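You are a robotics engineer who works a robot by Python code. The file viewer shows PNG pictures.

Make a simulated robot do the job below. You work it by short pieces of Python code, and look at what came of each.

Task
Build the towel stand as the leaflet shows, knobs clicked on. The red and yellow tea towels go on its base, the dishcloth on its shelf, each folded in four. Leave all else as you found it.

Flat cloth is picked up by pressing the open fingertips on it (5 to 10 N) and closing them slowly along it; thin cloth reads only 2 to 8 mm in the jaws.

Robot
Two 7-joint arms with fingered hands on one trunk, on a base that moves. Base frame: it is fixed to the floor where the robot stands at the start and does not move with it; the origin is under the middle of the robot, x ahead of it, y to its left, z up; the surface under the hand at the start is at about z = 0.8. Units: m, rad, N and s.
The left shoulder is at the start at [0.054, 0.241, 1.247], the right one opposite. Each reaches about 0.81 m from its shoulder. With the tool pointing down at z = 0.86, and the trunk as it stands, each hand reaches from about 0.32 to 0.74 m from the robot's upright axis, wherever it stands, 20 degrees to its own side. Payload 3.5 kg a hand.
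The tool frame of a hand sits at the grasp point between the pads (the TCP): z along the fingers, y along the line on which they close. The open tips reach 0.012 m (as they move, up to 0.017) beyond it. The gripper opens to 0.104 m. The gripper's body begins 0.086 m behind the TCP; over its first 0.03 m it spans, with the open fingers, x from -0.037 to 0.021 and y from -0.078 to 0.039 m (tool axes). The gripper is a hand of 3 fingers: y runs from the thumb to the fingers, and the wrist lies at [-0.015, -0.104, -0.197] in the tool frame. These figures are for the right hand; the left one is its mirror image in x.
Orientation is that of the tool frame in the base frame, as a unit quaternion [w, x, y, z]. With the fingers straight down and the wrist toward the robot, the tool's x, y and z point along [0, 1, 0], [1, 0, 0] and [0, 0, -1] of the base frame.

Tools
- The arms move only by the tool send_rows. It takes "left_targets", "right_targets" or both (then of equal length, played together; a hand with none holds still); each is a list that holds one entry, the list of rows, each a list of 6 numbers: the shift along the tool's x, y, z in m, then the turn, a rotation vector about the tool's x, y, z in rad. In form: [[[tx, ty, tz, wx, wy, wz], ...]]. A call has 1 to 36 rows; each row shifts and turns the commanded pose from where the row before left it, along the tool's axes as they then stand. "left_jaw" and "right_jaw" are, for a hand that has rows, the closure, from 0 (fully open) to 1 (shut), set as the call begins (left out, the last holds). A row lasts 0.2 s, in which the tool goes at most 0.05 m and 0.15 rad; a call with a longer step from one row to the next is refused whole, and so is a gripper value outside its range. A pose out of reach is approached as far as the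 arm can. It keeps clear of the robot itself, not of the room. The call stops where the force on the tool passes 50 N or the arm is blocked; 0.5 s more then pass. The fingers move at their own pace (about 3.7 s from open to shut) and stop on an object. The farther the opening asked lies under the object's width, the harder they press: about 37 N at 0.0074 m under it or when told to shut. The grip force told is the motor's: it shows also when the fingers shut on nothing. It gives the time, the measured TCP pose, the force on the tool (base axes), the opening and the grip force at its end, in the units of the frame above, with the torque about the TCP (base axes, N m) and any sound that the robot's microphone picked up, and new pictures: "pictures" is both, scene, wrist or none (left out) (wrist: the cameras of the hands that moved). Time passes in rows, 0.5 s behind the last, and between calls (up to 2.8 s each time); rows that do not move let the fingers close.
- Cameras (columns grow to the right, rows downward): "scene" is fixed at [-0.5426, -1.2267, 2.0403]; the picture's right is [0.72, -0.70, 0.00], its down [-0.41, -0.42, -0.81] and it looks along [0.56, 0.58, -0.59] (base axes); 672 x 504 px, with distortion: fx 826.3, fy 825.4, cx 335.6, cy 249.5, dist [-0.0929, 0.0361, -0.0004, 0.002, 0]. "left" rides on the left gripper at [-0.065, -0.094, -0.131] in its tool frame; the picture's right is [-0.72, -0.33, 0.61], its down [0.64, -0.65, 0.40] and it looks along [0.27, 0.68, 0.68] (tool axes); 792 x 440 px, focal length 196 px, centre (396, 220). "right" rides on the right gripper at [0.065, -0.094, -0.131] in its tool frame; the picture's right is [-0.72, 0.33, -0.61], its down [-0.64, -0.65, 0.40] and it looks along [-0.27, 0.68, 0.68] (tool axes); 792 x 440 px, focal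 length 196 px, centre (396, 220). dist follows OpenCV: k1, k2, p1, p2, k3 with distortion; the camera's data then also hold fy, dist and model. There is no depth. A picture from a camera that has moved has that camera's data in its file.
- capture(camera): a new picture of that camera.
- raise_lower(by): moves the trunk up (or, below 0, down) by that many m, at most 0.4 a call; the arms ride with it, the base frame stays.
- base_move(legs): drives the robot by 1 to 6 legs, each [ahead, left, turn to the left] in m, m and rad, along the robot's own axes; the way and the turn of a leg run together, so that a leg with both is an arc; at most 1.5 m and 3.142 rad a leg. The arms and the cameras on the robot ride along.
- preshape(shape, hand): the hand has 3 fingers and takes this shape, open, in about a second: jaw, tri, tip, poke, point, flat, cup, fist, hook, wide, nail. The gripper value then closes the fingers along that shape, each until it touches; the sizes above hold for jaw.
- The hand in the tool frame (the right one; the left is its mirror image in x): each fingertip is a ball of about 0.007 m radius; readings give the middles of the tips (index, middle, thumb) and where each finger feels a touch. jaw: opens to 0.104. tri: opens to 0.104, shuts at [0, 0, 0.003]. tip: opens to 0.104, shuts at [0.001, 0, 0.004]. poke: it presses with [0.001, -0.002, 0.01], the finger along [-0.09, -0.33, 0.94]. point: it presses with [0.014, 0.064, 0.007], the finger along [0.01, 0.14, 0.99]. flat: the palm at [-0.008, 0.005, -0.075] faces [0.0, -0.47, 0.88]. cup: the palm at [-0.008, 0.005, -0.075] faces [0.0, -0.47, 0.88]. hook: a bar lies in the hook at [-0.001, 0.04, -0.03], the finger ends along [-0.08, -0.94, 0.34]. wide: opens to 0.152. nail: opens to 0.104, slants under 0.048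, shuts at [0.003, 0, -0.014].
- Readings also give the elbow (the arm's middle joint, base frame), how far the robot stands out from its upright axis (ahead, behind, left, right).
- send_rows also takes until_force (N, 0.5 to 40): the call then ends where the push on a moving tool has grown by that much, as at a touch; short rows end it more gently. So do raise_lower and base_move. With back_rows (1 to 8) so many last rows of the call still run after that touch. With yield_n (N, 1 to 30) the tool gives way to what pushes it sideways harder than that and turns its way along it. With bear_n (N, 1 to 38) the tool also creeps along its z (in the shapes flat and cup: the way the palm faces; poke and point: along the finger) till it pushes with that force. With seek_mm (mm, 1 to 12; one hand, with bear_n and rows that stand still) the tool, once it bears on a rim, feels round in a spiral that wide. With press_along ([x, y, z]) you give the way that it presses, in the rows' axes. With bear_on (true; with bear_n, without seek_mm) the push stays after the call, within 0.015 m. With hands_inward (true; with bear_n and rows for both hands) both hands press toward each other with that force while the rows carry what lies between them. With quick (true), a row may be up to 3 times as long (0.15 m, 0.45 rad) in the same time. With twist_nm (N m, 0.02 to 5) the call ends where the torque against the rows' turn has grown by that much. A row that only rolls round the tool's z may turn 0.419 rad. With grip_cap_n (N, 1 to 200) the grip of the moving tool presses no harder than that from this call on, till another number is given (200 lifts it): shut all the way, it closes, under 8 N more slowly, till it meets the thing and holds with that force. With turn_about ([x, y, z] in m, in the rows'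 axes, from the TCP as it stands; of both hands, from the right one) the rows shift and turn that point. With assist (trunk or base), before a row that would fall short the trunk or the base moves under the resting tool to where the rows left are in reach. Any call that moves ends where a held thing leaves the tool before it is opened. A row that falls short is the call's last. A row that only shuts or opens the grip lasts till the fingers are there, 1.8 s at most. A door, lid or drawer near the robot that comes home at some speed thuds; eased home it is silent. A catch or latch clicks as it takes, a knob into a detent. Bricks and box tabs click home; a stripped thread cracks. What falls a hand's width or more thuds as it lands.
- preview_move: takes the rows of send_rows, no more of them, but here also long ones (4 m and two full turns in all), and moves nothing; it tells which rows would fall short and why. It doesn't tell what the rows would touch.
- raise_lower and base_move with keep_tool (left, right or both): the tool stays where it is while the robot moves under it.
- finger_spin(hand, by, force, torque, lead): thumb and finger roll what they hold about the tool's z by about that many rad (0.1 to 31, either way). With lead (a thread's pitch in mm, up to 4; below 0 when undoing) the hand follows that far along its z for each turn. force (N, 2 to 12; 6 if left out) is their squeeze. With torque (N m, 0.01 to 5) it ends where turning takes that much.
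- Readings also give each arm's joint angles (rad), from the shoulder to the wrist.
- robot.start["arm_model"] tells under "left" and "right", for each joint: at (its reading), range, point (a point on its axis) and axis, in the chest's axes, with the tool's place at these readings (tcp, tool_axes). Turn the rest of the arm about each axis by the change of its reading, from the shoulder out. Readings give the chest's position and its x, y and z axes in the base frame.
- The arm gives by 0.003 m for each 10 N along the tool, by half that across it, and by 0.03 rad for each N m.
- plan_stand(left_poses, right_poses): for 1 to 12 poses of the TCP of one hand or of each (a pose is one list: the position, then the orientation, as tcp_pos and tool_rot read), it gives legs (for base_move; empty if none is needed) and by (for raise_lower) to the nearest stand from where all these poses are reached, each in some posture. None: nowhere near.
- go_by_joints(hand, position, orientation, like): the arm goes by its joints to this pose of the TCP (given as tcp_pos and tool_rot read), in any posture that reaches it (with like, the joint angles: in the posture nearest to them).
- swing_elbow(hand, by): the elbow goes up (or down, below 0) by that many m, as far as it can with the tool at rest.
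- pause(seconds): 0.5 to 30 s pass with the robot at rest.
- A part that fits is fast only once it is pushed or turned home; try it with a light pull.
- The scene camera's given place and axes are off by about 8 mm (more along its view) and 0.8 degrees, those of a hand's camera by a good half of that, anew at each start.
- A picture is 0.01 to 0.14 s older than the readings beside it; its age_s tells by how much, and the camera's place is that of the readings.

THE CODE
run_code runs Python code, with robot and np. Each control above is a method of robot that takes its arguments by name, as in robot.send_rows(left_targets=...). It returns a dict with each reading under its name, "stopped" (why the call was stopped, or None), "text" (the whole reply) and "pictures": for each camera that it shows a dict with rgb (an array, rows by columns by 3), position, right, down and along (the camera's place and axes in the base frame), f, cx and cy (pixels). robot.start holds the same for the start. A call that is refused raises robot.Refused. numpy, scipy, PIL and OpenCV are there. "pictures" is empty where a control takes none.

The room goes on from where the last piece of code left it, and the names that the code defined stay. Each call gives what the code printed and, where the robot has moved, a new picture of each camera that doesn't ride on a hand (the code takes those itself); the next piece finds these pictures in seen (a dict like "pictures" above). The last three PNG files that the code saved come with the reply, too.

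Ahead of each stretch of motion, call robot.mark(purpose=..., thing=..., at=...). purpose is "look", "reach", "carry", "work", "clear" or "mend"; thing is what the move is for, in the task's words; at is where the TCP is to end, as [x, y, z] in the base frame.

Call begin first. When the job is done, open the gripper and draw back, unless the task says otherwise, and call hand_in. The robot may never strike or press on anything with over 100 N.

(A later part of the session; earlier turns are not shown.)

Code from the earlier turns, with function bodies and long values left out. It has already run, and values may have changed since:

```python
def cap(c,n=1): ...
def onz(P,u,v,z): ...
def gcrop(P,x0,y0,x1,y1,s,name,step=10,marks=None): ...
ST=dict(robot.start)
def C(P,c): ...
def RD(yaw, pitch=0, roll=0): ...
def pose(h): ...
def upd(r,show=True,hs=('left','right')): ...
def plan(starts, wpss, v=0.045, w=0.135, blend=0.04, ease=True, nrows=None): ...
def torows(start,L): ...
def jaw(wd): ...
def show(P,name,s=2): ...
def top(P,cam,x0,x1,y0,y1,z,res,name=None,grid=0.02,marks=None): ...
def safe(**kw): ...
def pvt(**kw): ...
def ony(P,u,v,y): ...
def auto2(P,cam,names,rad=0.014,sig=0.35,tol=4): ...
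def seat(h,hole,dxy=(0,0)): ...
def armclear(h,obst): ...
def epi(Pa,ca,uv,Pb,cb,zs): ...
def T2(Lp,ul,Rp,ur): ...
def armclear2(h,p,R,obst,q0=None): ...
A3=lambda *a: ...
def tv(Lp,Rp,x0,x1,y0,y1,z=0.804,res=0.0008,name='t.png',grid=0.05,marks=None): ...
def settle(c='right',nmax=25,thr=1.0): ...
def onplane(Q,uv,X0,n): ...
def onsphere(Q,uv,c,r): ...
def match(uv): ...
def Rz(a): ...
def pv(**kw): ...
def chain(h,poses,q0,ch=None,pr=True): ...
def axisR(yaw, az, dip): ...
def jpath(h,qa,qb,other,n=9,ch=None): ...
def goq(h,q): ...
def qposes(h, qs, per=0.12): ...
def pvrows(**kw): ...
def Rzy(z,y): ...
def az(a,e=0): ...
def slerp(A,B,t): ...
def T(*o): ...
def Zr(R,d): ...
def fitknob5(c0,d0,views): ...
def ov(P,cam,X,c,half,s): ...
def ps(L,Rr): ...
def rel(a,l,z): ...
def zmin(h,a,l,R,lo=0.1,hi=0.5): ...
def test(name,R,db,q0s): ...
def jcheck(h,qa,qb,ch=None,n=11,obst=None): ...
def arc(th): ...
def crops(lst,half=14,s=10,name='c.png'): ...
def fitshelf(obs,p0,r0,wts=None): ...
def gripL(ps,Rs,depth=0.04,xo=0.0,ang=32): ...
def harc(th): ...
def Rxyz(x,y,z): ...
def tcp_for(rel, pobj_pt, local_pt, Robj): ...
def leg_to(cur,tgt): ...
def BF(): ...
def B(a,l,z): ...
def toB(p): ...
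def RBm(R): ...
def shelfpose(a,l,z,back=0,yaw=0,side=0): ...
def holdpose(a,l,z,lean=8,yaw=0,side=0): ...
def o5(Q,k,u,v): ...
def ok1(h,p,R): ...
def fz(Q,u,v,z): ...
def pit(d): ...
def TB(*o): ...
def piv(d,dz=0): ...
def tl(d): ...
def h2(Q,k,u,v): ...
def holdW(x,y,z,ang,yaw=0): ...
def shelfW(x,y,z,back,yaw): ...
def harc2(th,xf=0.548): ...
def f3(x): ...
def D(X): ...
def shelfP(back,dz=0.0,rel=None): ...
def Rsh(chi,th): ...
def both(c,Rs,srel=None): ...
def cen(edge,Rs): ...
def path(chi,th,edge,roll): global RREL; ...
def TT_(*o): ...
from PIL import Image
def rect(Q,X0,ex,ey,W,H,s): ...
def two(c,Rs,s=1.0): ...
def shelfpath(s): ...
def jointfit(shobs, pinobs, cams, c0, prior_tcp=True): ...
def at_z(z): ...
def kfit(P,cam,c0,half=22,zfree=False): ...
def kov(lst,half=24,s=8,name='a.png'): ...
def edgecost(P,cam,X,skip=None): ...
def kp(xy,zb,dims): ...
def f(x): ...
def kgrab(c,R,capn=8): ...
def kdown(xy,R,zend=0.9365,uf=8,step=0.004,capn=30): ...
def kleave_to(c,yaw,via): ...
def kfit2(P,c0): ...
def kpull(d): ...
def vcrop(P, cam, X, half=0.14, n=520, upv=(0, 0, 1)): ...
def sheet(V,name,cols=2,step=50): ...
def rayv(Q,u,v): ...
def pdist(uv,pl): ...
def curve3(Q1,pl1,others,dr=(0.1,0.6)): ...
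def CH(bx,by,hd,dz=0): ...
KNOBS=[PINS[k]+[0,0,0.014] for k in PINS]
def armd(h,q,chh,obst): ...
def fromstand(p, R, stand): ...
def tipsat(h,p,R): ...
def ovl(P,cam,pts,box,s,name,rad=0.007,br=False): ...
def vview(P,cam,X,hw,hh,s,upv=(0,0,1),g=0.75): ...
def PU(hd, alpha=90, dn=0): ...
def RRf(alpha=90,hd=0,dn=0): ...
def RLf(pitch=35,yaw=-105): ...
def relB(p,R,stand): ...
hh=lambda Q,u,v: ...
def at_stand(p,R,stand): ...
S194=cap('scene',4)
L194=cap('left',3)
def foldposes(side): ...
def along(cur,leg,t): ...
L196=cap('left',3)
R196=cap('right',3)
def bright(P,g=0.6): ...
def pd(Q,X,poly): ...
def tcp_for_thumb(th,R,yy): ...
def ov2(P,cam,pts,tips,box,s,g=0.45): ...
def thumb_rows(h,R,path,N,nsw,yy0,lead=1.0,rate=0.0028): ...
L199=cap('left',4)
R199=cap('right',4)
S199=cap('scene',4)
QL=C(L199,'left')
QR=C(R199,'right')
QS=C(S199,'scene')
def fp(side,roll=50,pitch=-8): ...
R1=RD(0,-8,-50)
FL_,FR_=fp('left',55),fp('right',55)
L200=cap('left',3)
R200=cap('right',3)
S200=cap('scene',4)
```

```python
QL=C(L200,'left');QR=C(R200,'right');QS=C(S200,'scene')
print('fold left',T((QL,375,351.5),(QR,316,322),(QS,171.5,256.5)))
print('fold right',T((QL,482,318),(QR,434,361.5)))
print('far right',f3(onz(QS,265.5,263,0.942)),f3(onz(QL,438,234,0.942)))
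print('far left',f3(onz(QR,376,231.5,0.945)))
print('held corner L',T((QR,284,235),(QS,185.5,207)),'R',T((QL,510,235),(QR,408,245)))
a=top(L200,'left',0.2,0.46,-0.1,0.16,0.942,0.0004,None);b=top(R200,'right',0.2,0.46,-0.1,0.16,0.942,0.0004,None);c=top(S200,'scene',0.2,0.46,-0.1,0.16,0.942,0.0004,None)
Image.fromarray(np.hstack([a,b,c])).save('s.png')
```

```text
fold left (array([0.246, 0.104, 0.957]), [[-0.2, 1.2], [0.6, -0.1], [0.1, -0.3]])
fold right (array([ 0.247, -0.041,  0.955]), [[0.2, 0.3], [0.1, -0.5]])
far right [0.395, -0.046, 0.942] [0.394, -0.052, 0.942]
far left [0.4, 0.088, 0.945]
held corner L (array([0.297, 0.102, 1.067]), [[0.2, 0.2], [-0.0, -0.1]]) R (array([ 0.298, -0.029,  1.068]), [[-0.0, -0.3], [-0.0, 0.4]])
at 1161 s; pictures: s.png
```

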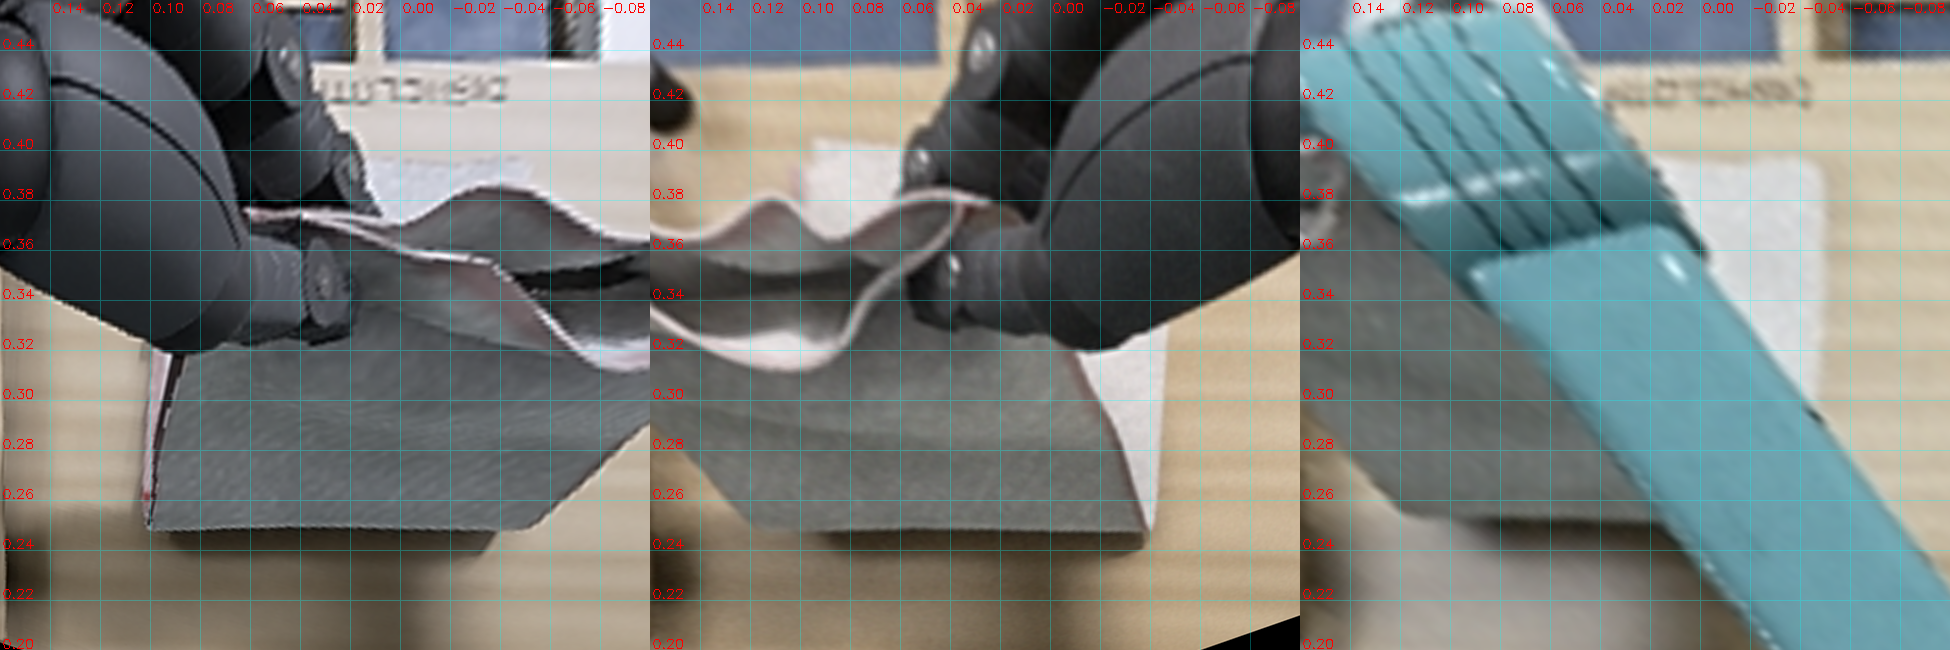

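```python
R1L=RD(0,-10,-55);R1R=RD(0,-10,55)
wl=[((0.342,0.087,1.01),R1L),((0.364,0.087,0.982),R1L),((0.373,0.087,0.968),R1L)]
wr=[((0.339,-0.018,1.01),R1R),((0.360,-0.021,0.982),R1R),((0.368,-0.021,0.968),R1R)]
robot.mark(purpose='work',thing='dishcloth',at=[0.373,0.087,0.968])
r=safe(left=[(np.array(p),R) for p,R in wl],right=[(np.array(p),R) for p,R in wr],v=0.016,blend=0.01)
L201=cap('left',3);R201=cap('right',3);S201=cap('scene',4)
gcrop(L201,300,170,580,370,5,'l.png');gcrop(R201,220,170,500,370,5,'r.png');gcrop(S201,130,170,330,345,6,'s.png')
```

```text
t 1163.5 stopped: None
  left [0.3729 0.0846 0.9676] yaw -0.1 z [-0.1  -0.82 -0.56] F [-1.7, -0.1, -4.9] w 0.0 g 28.1
  right [ 0.368  -0.019   0.9673] yaw -0.1 z [-0.1   0.82 -0.56] F [1.9, 5.4, 0.3] w 0.0 g 28.3
  | left joints allow a turn about the tool's z of: [0.698, -1.047] | right joints allow a turn about the tool's z of: [1.047, -0.698]
at 1164 s; pictures: scene, l.png, r.png, s.png
```

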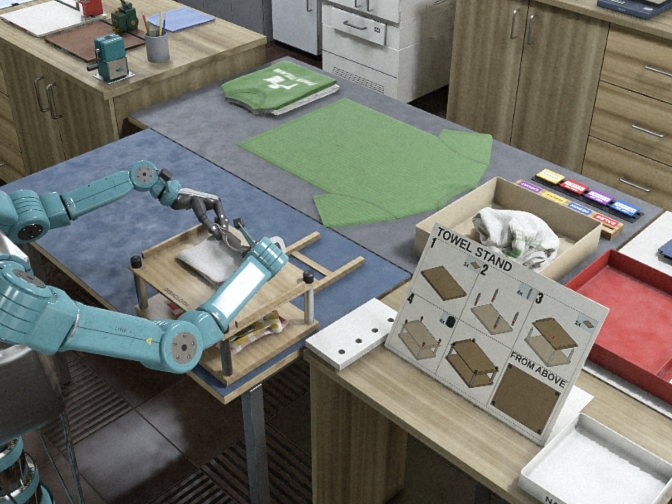

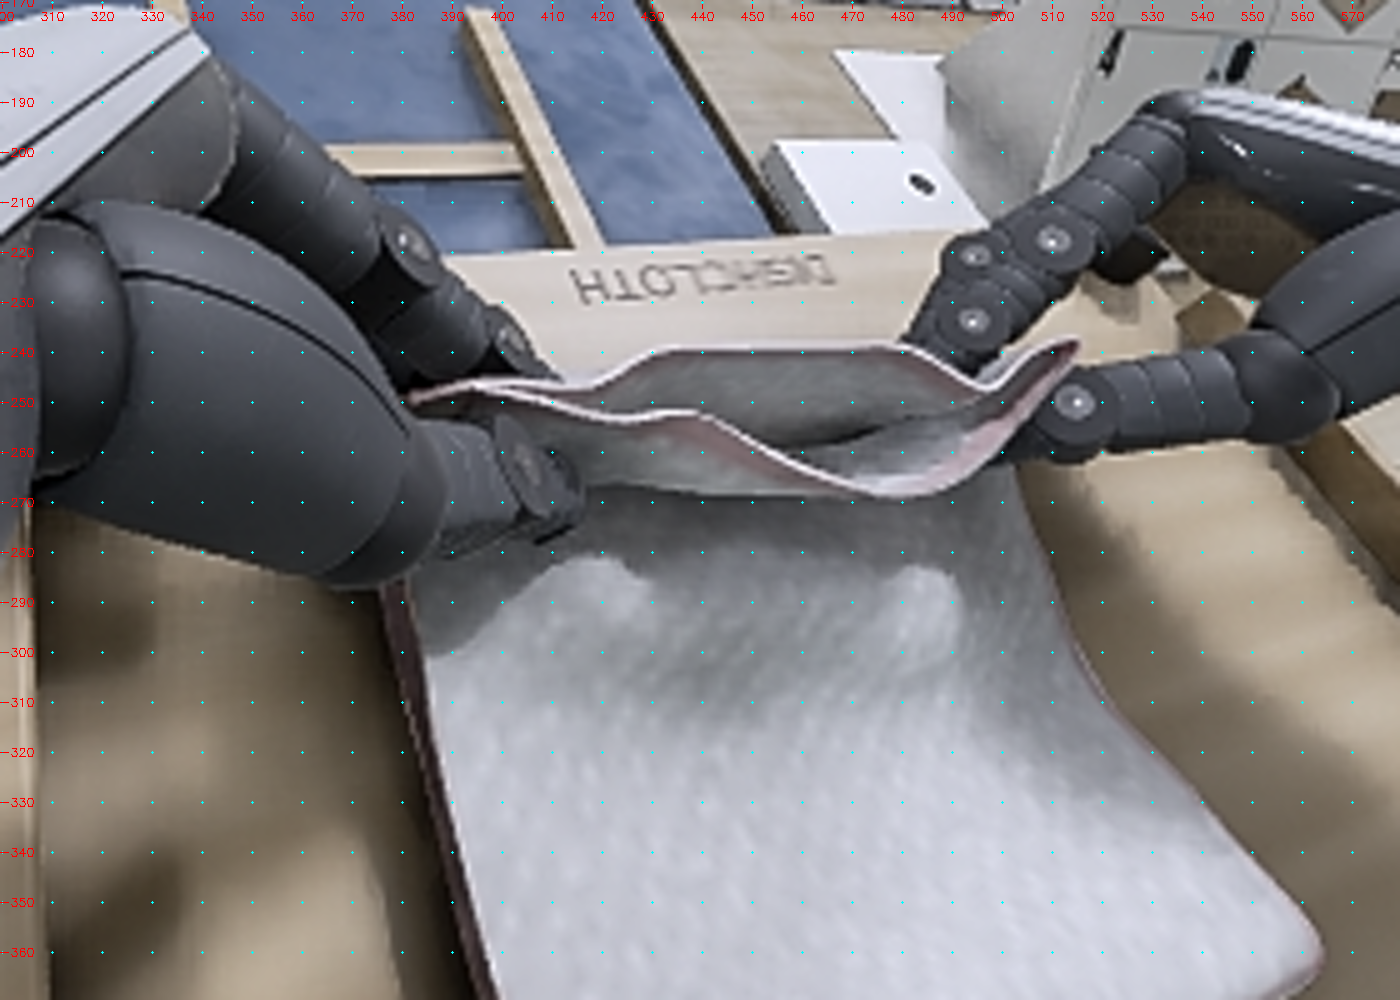

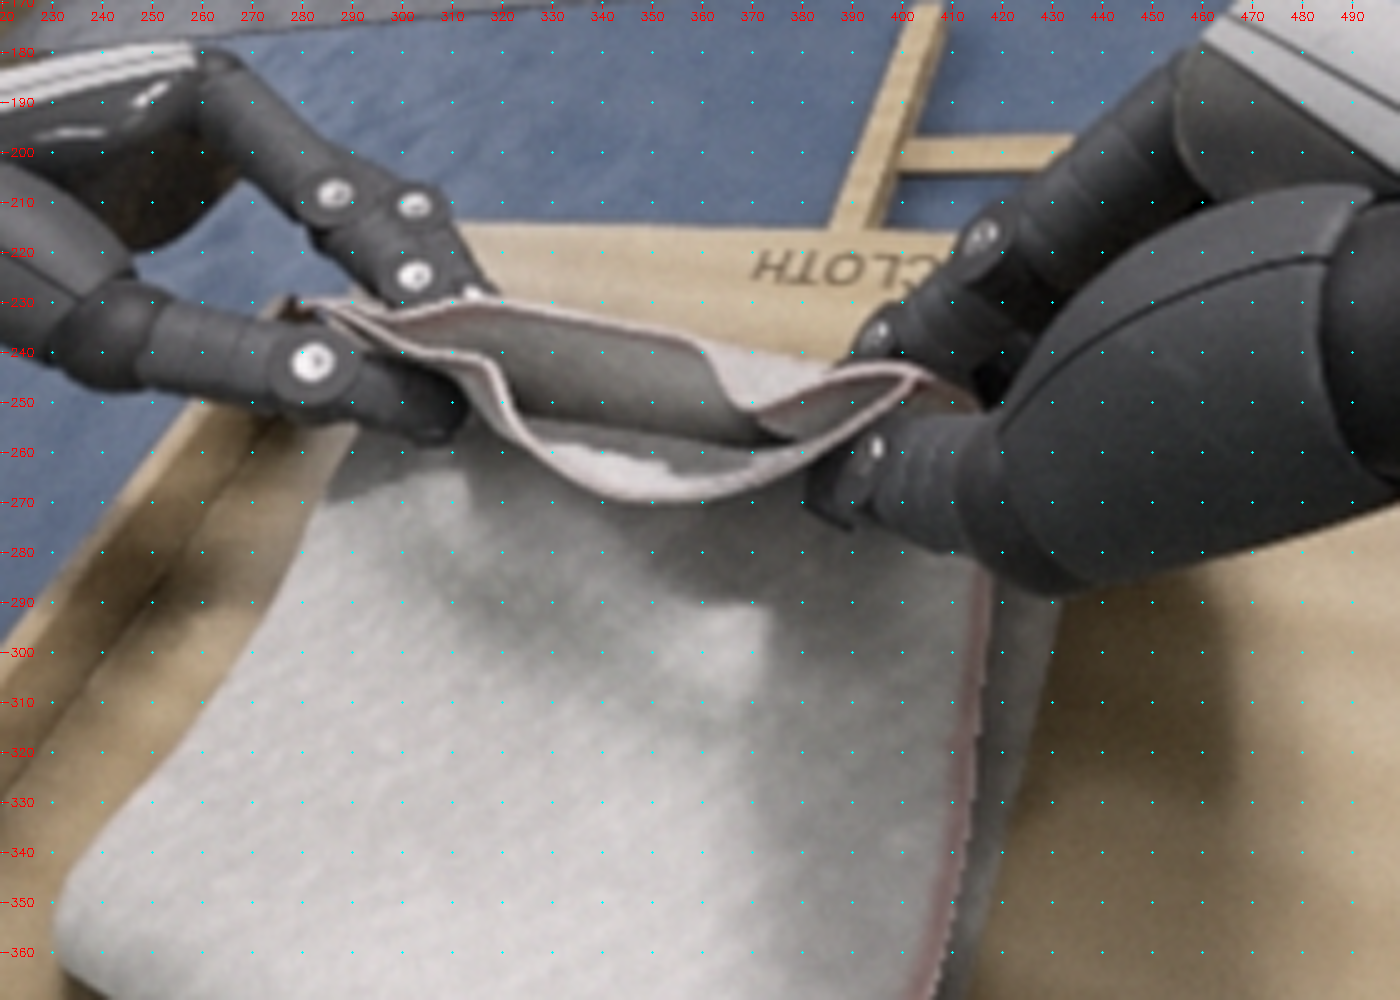

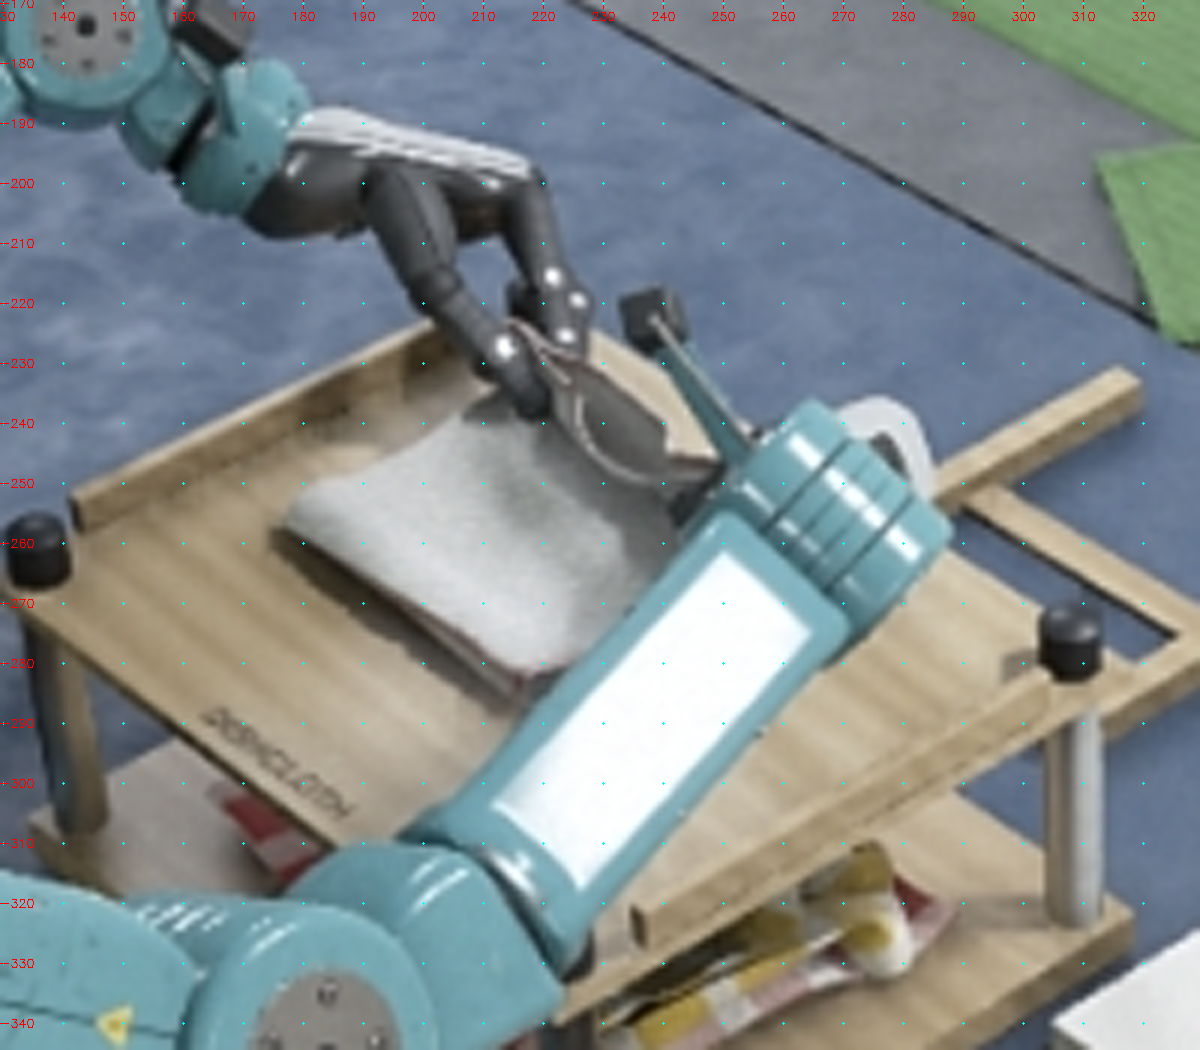

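```python
QL=C(L201,'left');QR=C(R201,'right');QS=C(S201,'scene')
print('fold left',T((QR,230,355),(QS,176.5,257)))
print('fold right',T((QL,564,361),(QS,216,282)))
print('held corner L',T((QL,381.5,250),(QR,277,230),(QS,215,223)),'R',T((QL,515,238),(QR,404,244)))
a=top(L201,'left',0.2,0.46,-0.1,0.16,0.944,0.0004,None);b=top(R201,'right',0.2,0.46,-0.1,0.16,0.944,0.0004,None);c=top(S201,'scene',0.2,0.46,-0.1,0.16,0.944,0.0004,None)
Image.fromarray(np.hstack([a,b,c])).save('s.png')
wl=[(np.array([0.388,0.085,0.969]),RD(0,-5,-55)),(np.array([0.406,0.087,0.974]),RD(0,2,-52)),(np.array([0.408,0.105,1.02]),RD(0,8,-48))]
wr=[(np.array([0.383,-0.019,0.969]),RD(0,-5,55)),(np.array([0.402,-0.021,0.974]),RD(0,2,52)),(np.array([0.404,-0.04,1.02]),RD(0,8,48))]
print(pv(left=wl,right=wr,v=0.014,blend=0.008))
for h,W in(('left',wl),('right',wr)):
    qs=chain(h,W,ST[h+'_joint angles']);print([round(float(armd(h,q,None,KNOBS)),3) for q in qs])
```

```text
fold left (array([0.263, 0.113, 0.946]), [[4.0, 1.3], [-0.6, -1.4]])
fold right (array([ 0.262, -0.04 ,  0.956]), [[0.2, 0.8], [0.2, -0.1]])
held corner L (array([0.371, 0.106, 0.989]), [[0.6, -0.6], [2.2, 0.0], [-0.9, -0.4]]) R (array([ 0.367, -0.034,  0.992]), [[-0.0, -0.3], [-0.0, 0.4]])
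OK
[0.388 0.085 0.969] [ 0.91  0.16 -0.43  0.97  1.11 -0.88  0.42] 0.0 0.0 elbow [0.02 0.31 1.07] forearm down -2
[0.406 0.087 0.974] [ 0.93  0.15 -0.43  0.93  1.1  -0.8   0.3 ] 0.0 0.0 elbow [0.02 0.31 1.07] forearm down -1
[0.408 0.105 1.02 ] [ 0.93  0.22 -0.44  1.12  1.   -0.84  0.4 ] 0.0 0.0 elbow [0.02 0.33 1.08] forearm down -10
[0.02, 0.013, 0.033]
[ 0.383 -0.019  0.969] [ 0.89  0.15 -0.38  0.99  1.09 -0.92  0.4 ] 0.0 0.0 elbow [ 0.01 -0.24  1.07] forearm down -3
[ 0.402 -0.021  0.974] [ 0.92  0.14 -0.39  0.94  1.09 -0.83  0.28] 0.0 0.0 elbow [ 0.02 -0.23  1.07] forearm down -2
[ 0.404 -0.04   1.02 ] [ 0.91  0.21 -0.39  1.13  0.99 -0.87  0.37] 0.0 0.0 elbow [ 0.02 -0.25  1.07] forearm down -11
[0.07, 0.064, 0.08]
at 1164 s; pictures: scene, s.png
```

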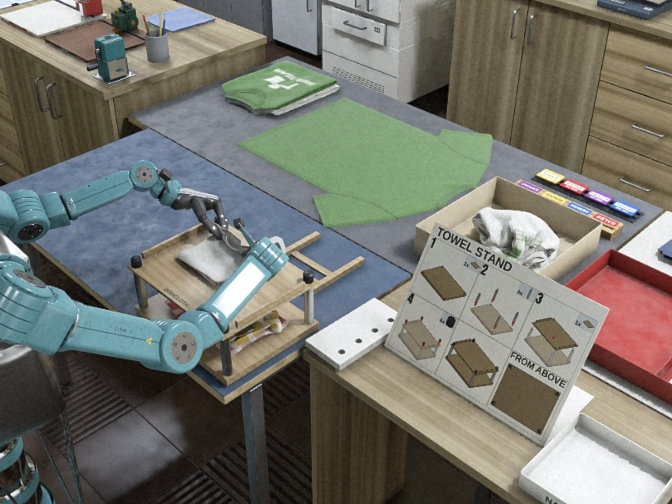

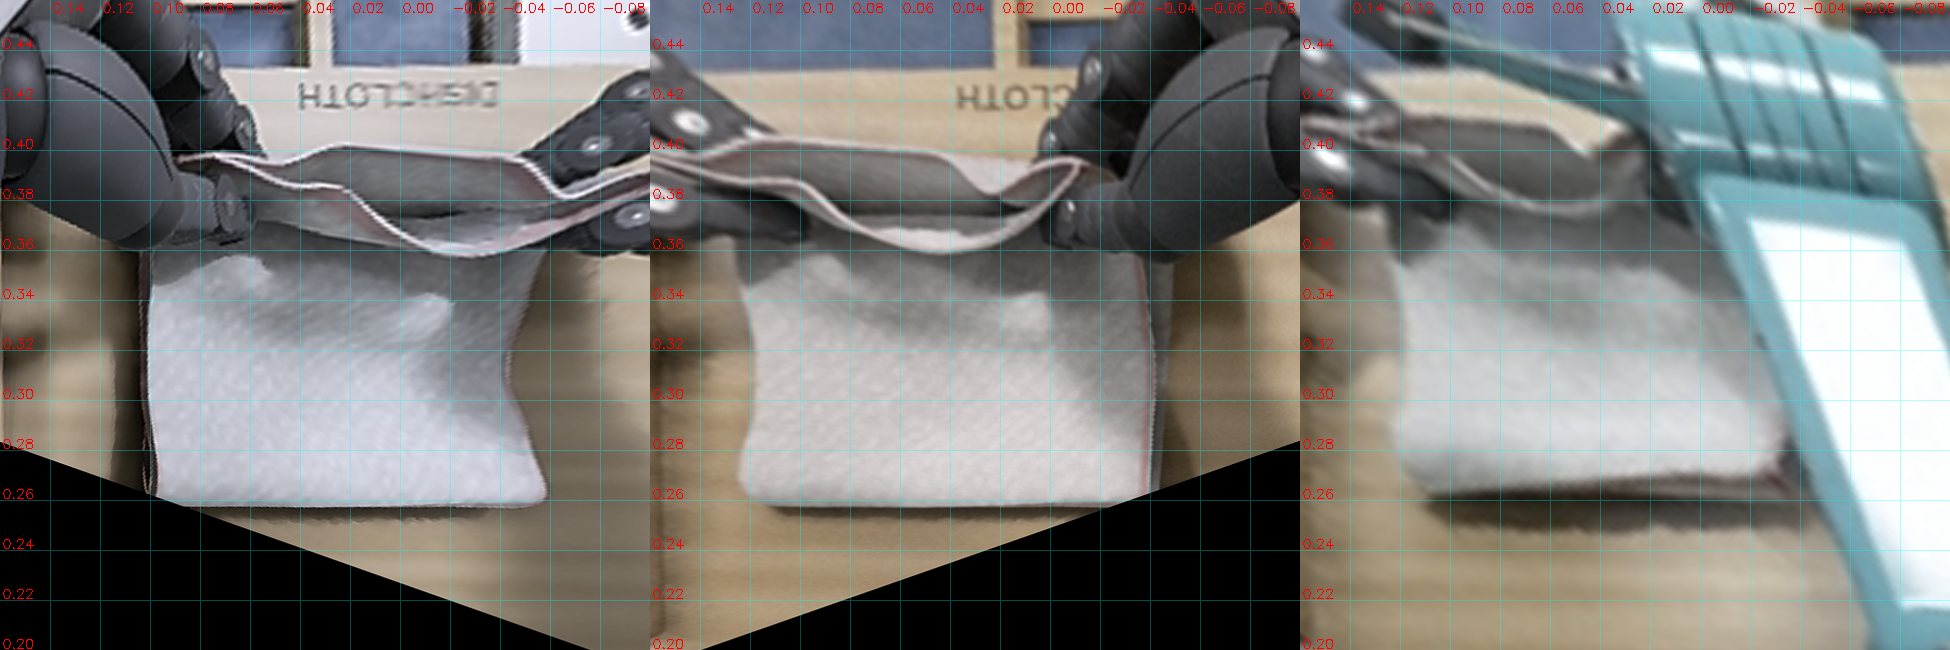

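```python
st={h:pose(h) for h in('left','right')}
Lp=plan(st,{'left':wl[:2],'right':wr[:2]},0.009,0.1,0.008,True,None)
rl=[[0.]*6]*3+torows(st['left'],Lp['left']);rr=[[0.]*6]*3+torows(st['right'],Lp['right'])
robot.mark(purpose='clear',thing='dishcloth',at=f3(wl[1][0]))
r=upd(robot.send_rows(left_targets=[rl],right_targets=[rr],left_jaw=jaw(0.022),right_jaw=jaw(0.022)))
L202=cap('left',3);R202=cap('right',3);S202=cap('scene',4)
gcrop(L202,300,190,600,440,4,'l.png');gcrop(R202,200,190,500,440,4,'r.png');gcrop(S202,130,170,330,345,6,'s.png')
```

```text
t 1166.4 stopped: None
  left [0.406  0.0884 0.9738] yaw -0.1 z [ 0.02 -0.78 -0.62] F [-1.6, 2.6, -3.5] w 0.0242 g 0.0
  right [ 0.4015 -0.0223  0.9747] yaw 0.1 z [ 0.02  0.79 -0.62] F [1.1, 2.1, 0.2] w 0.0222 g 0.2
  | left joints allow a turn about the tool's z of: [0.349, -1.222] | right joints allow a turn about the tool's z of: [1.222, -0.524]
at 1166 s; pictures: scene, l.png, r.png, s.png
```

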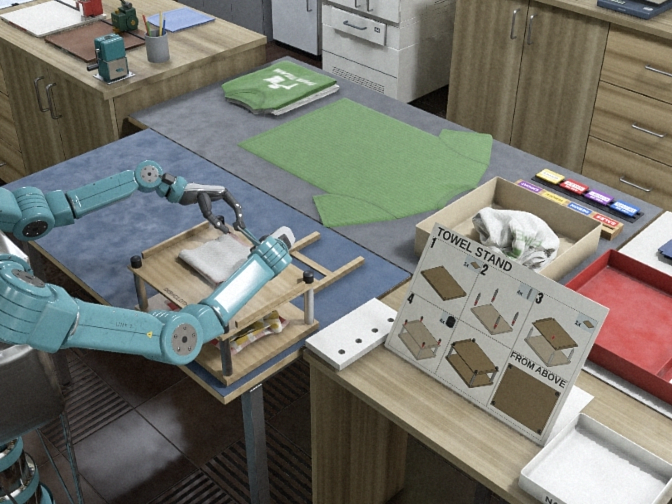

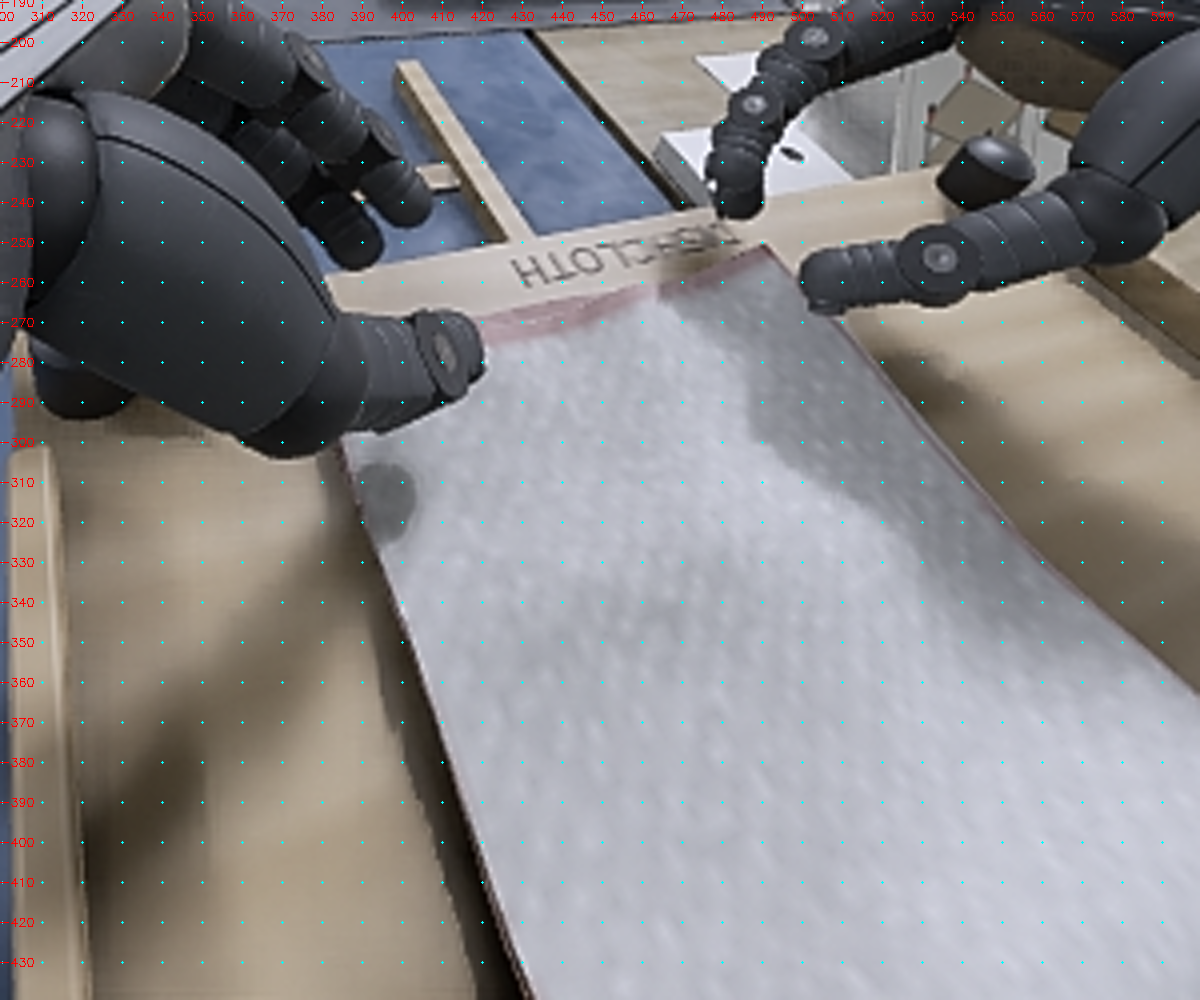

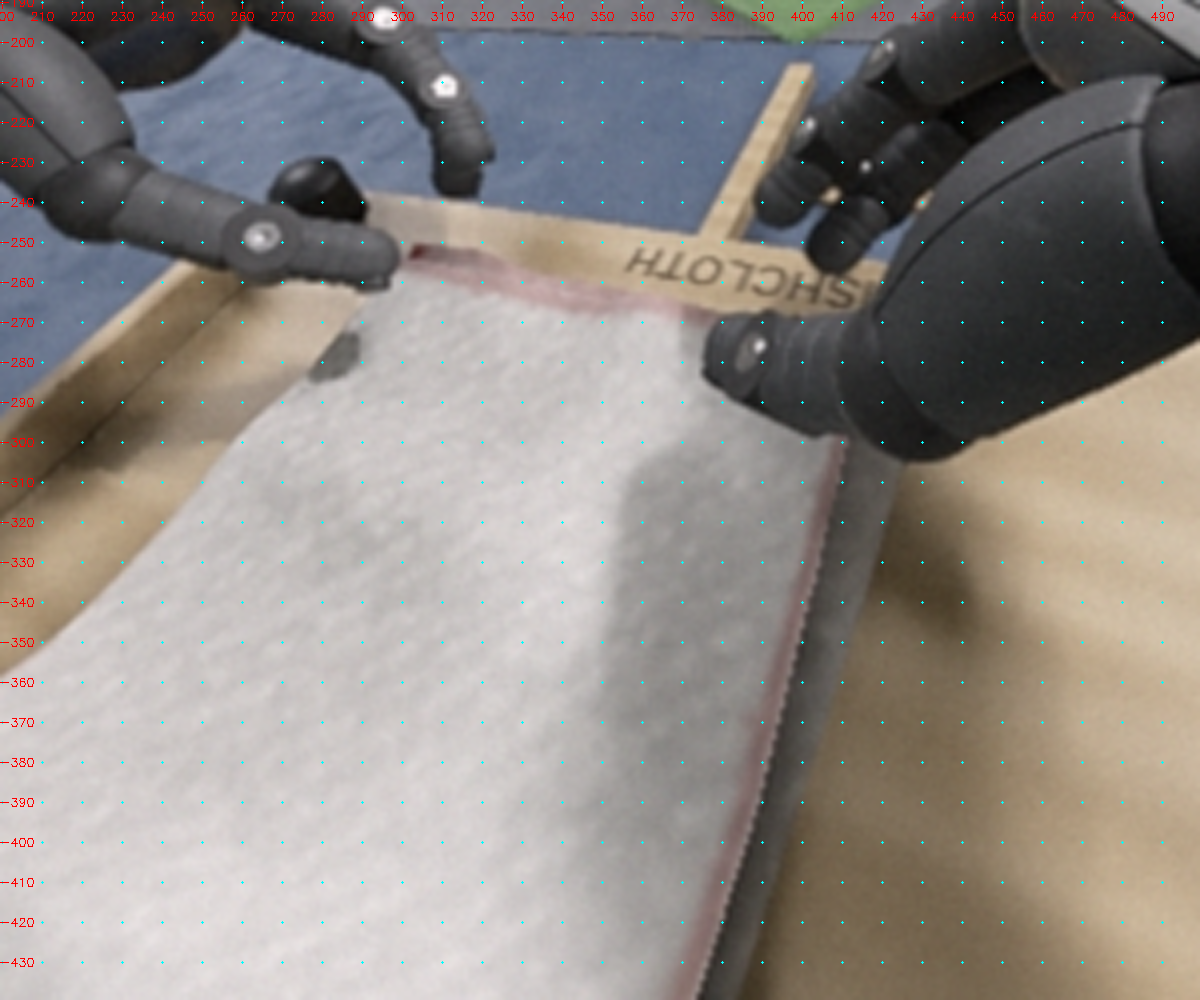

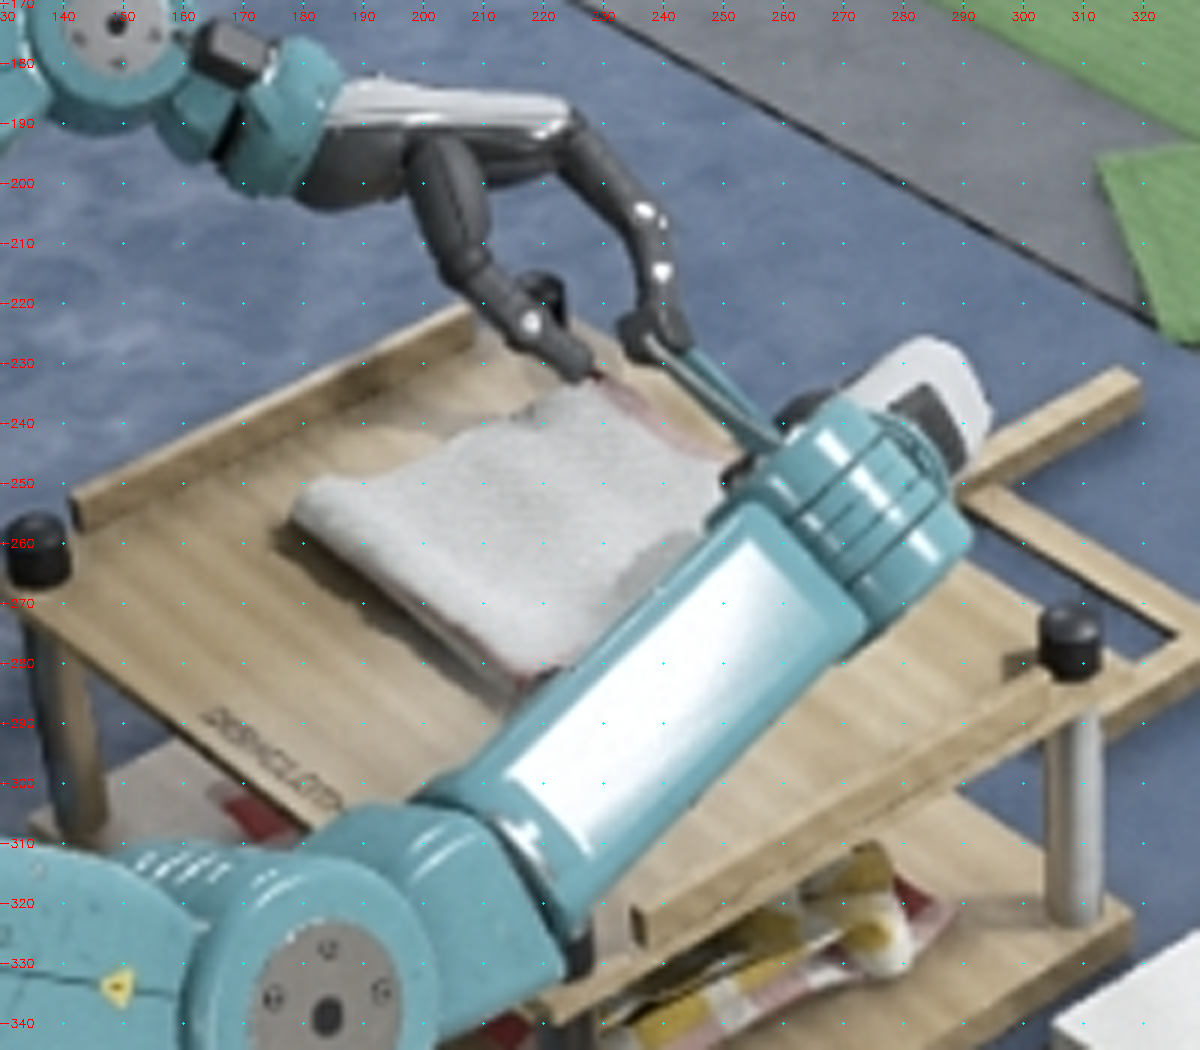

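```python
gcrop(bright(L194,0.7),470,210,640,360,8,'l.png');gcrop(bright(R196,0.7),305,285,495,440,7,'r.png');gcrop(bright(L196,0.7),350,260,510,400,8,'s.png')
```

```text
at 1166 s; pictures: l.png, r.png, s.png
```

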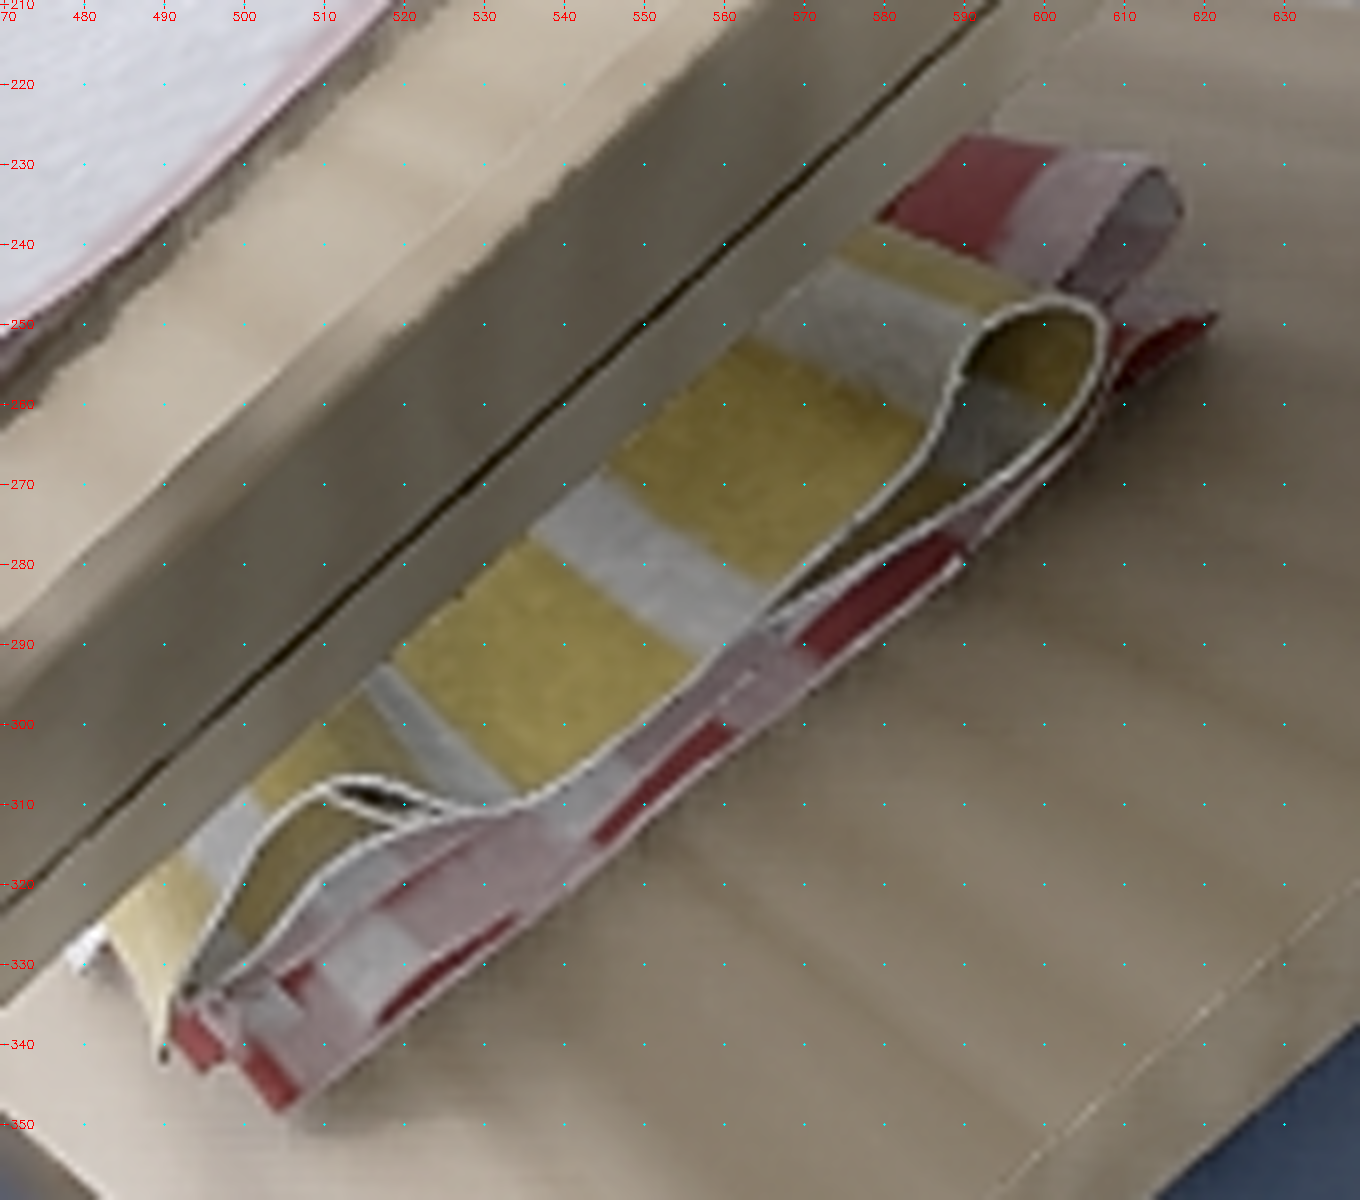

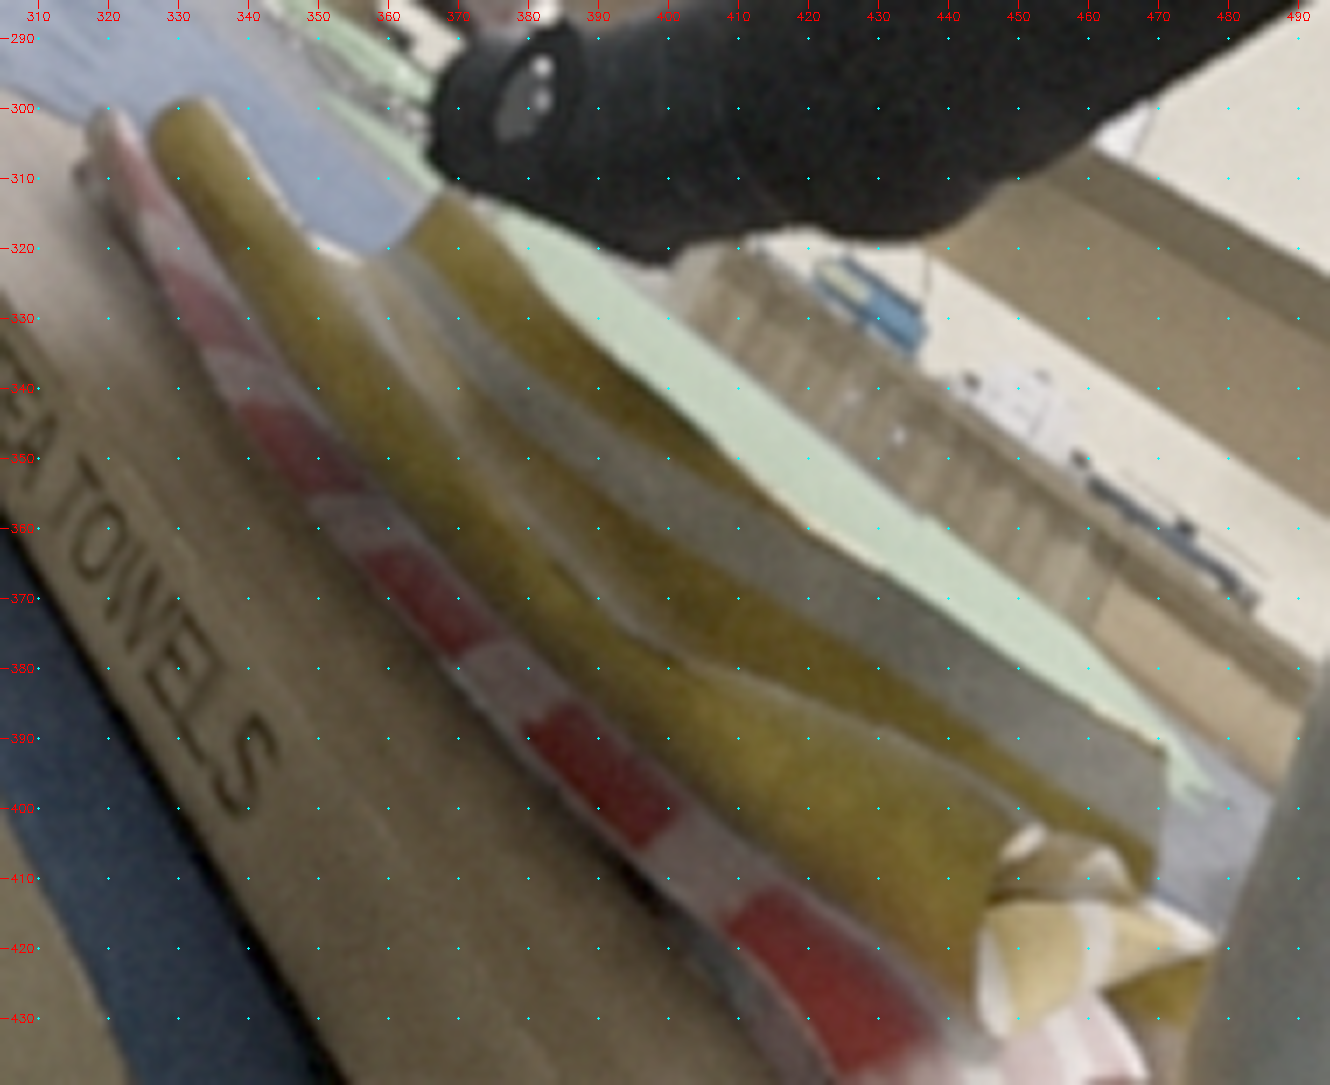

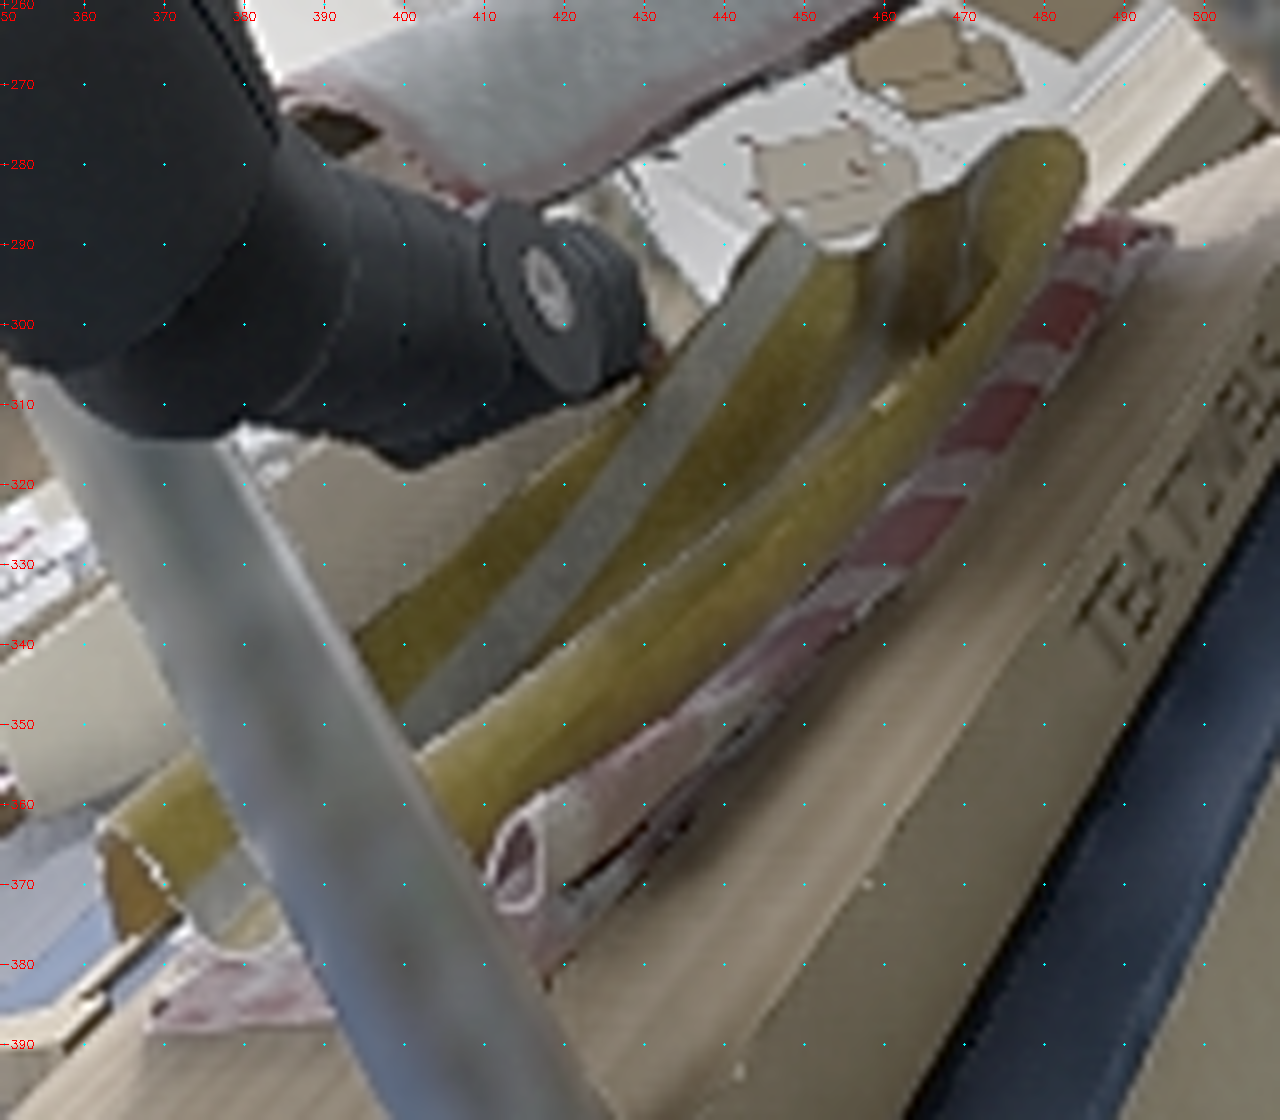

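```python
A=C(L196,'left');Bq=C(R196,'right');Cq=C(L194,'left');QS=C(S202,'scene')
print('crest left',T((A,363,362),(Bq,368,311),(Cq,512,307)))
print('crest right',T((A,447,287),(Bq,471,391)),T((A,447,287),(Bq,471,391),(QS,274,311)))
print('fold loop left top',T((Bq,333,298.5),(Cq,597,248)))
print('fold loop right top',T((A,479,275.5),(Bq,455,403)))
print('red loop left',T((A,415,361),(Bq,320,300),(Cq,612,230)))
print('red low corner',T((A,418,383),(Cq,621.5,249)), 'red far',T((A,368,388),(Cq,505,348.5)))
for nm,uv,z in [('yellow top end',(490,342),0.825),('yellow lower end',(493,334),0.828),('red top end',(496,343),0.822)]: print(nm,f3(onz(Cq,*uv,z)))
a=top(L202,'left',0.2,0.46,-0.1,0.16,0.948,0.0004,None);b=top(R202,'right',0.2,0.46,-0.1,0.16,0.948,0.0004,None);c=top(S202,'scene',0.2,0.46,-0.1,0.16,0.948,0.0004,None)
Image.fromarray(np.hstack([a,b,c])).save('s.png')
gcrop(bright(S194,0.7),160,290,310,370,10,'r.png')
```

```text
crest left (array([0.353, 0.117, 0.864]), [[-0.3, 1.0], [0.1, 0.0], [-0.7, -1.2]])
crest right (array([ 0.32 , -0.119,  0.874]), [[-0.1, -0.1], [-0.1, 0.2]]) (array([ 0.338, -0.125,  0.875]), [[-3.5, 1.4], [7.0, 3.7], [-3.5, 2.5]])
fold loop left top (array([0.248, 0.122, 0.852]), [[-0.2, -0.1], [-0.4, 0.1]])
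fold loop right top (array([ 0.23 , -0.124,  0.862]), [[-0.8, -0.8], [-1.0, 2.2]])
red loop left (array([0.215, 0.11 , 0.842]), [[-0.1, 1.0], [0.2, 0.1], [-0.3, -0.9]])
red low corner (array([0.224, 0.116, 0.822]), [[-0.2, 1.3], [-1.1, -0.9]]) red far (array([0.392, 0.116, 0.823]), [[-0.3, 1.0], [-0.9, -1.3]])
yellow top end [0.402, 0.102, 0.825]
yellow lower end [0.393, 0.099, 0.828]
red top end [0.397, 0.105, 0.822]
at 1166 s; pictures: s.png, r.png
```

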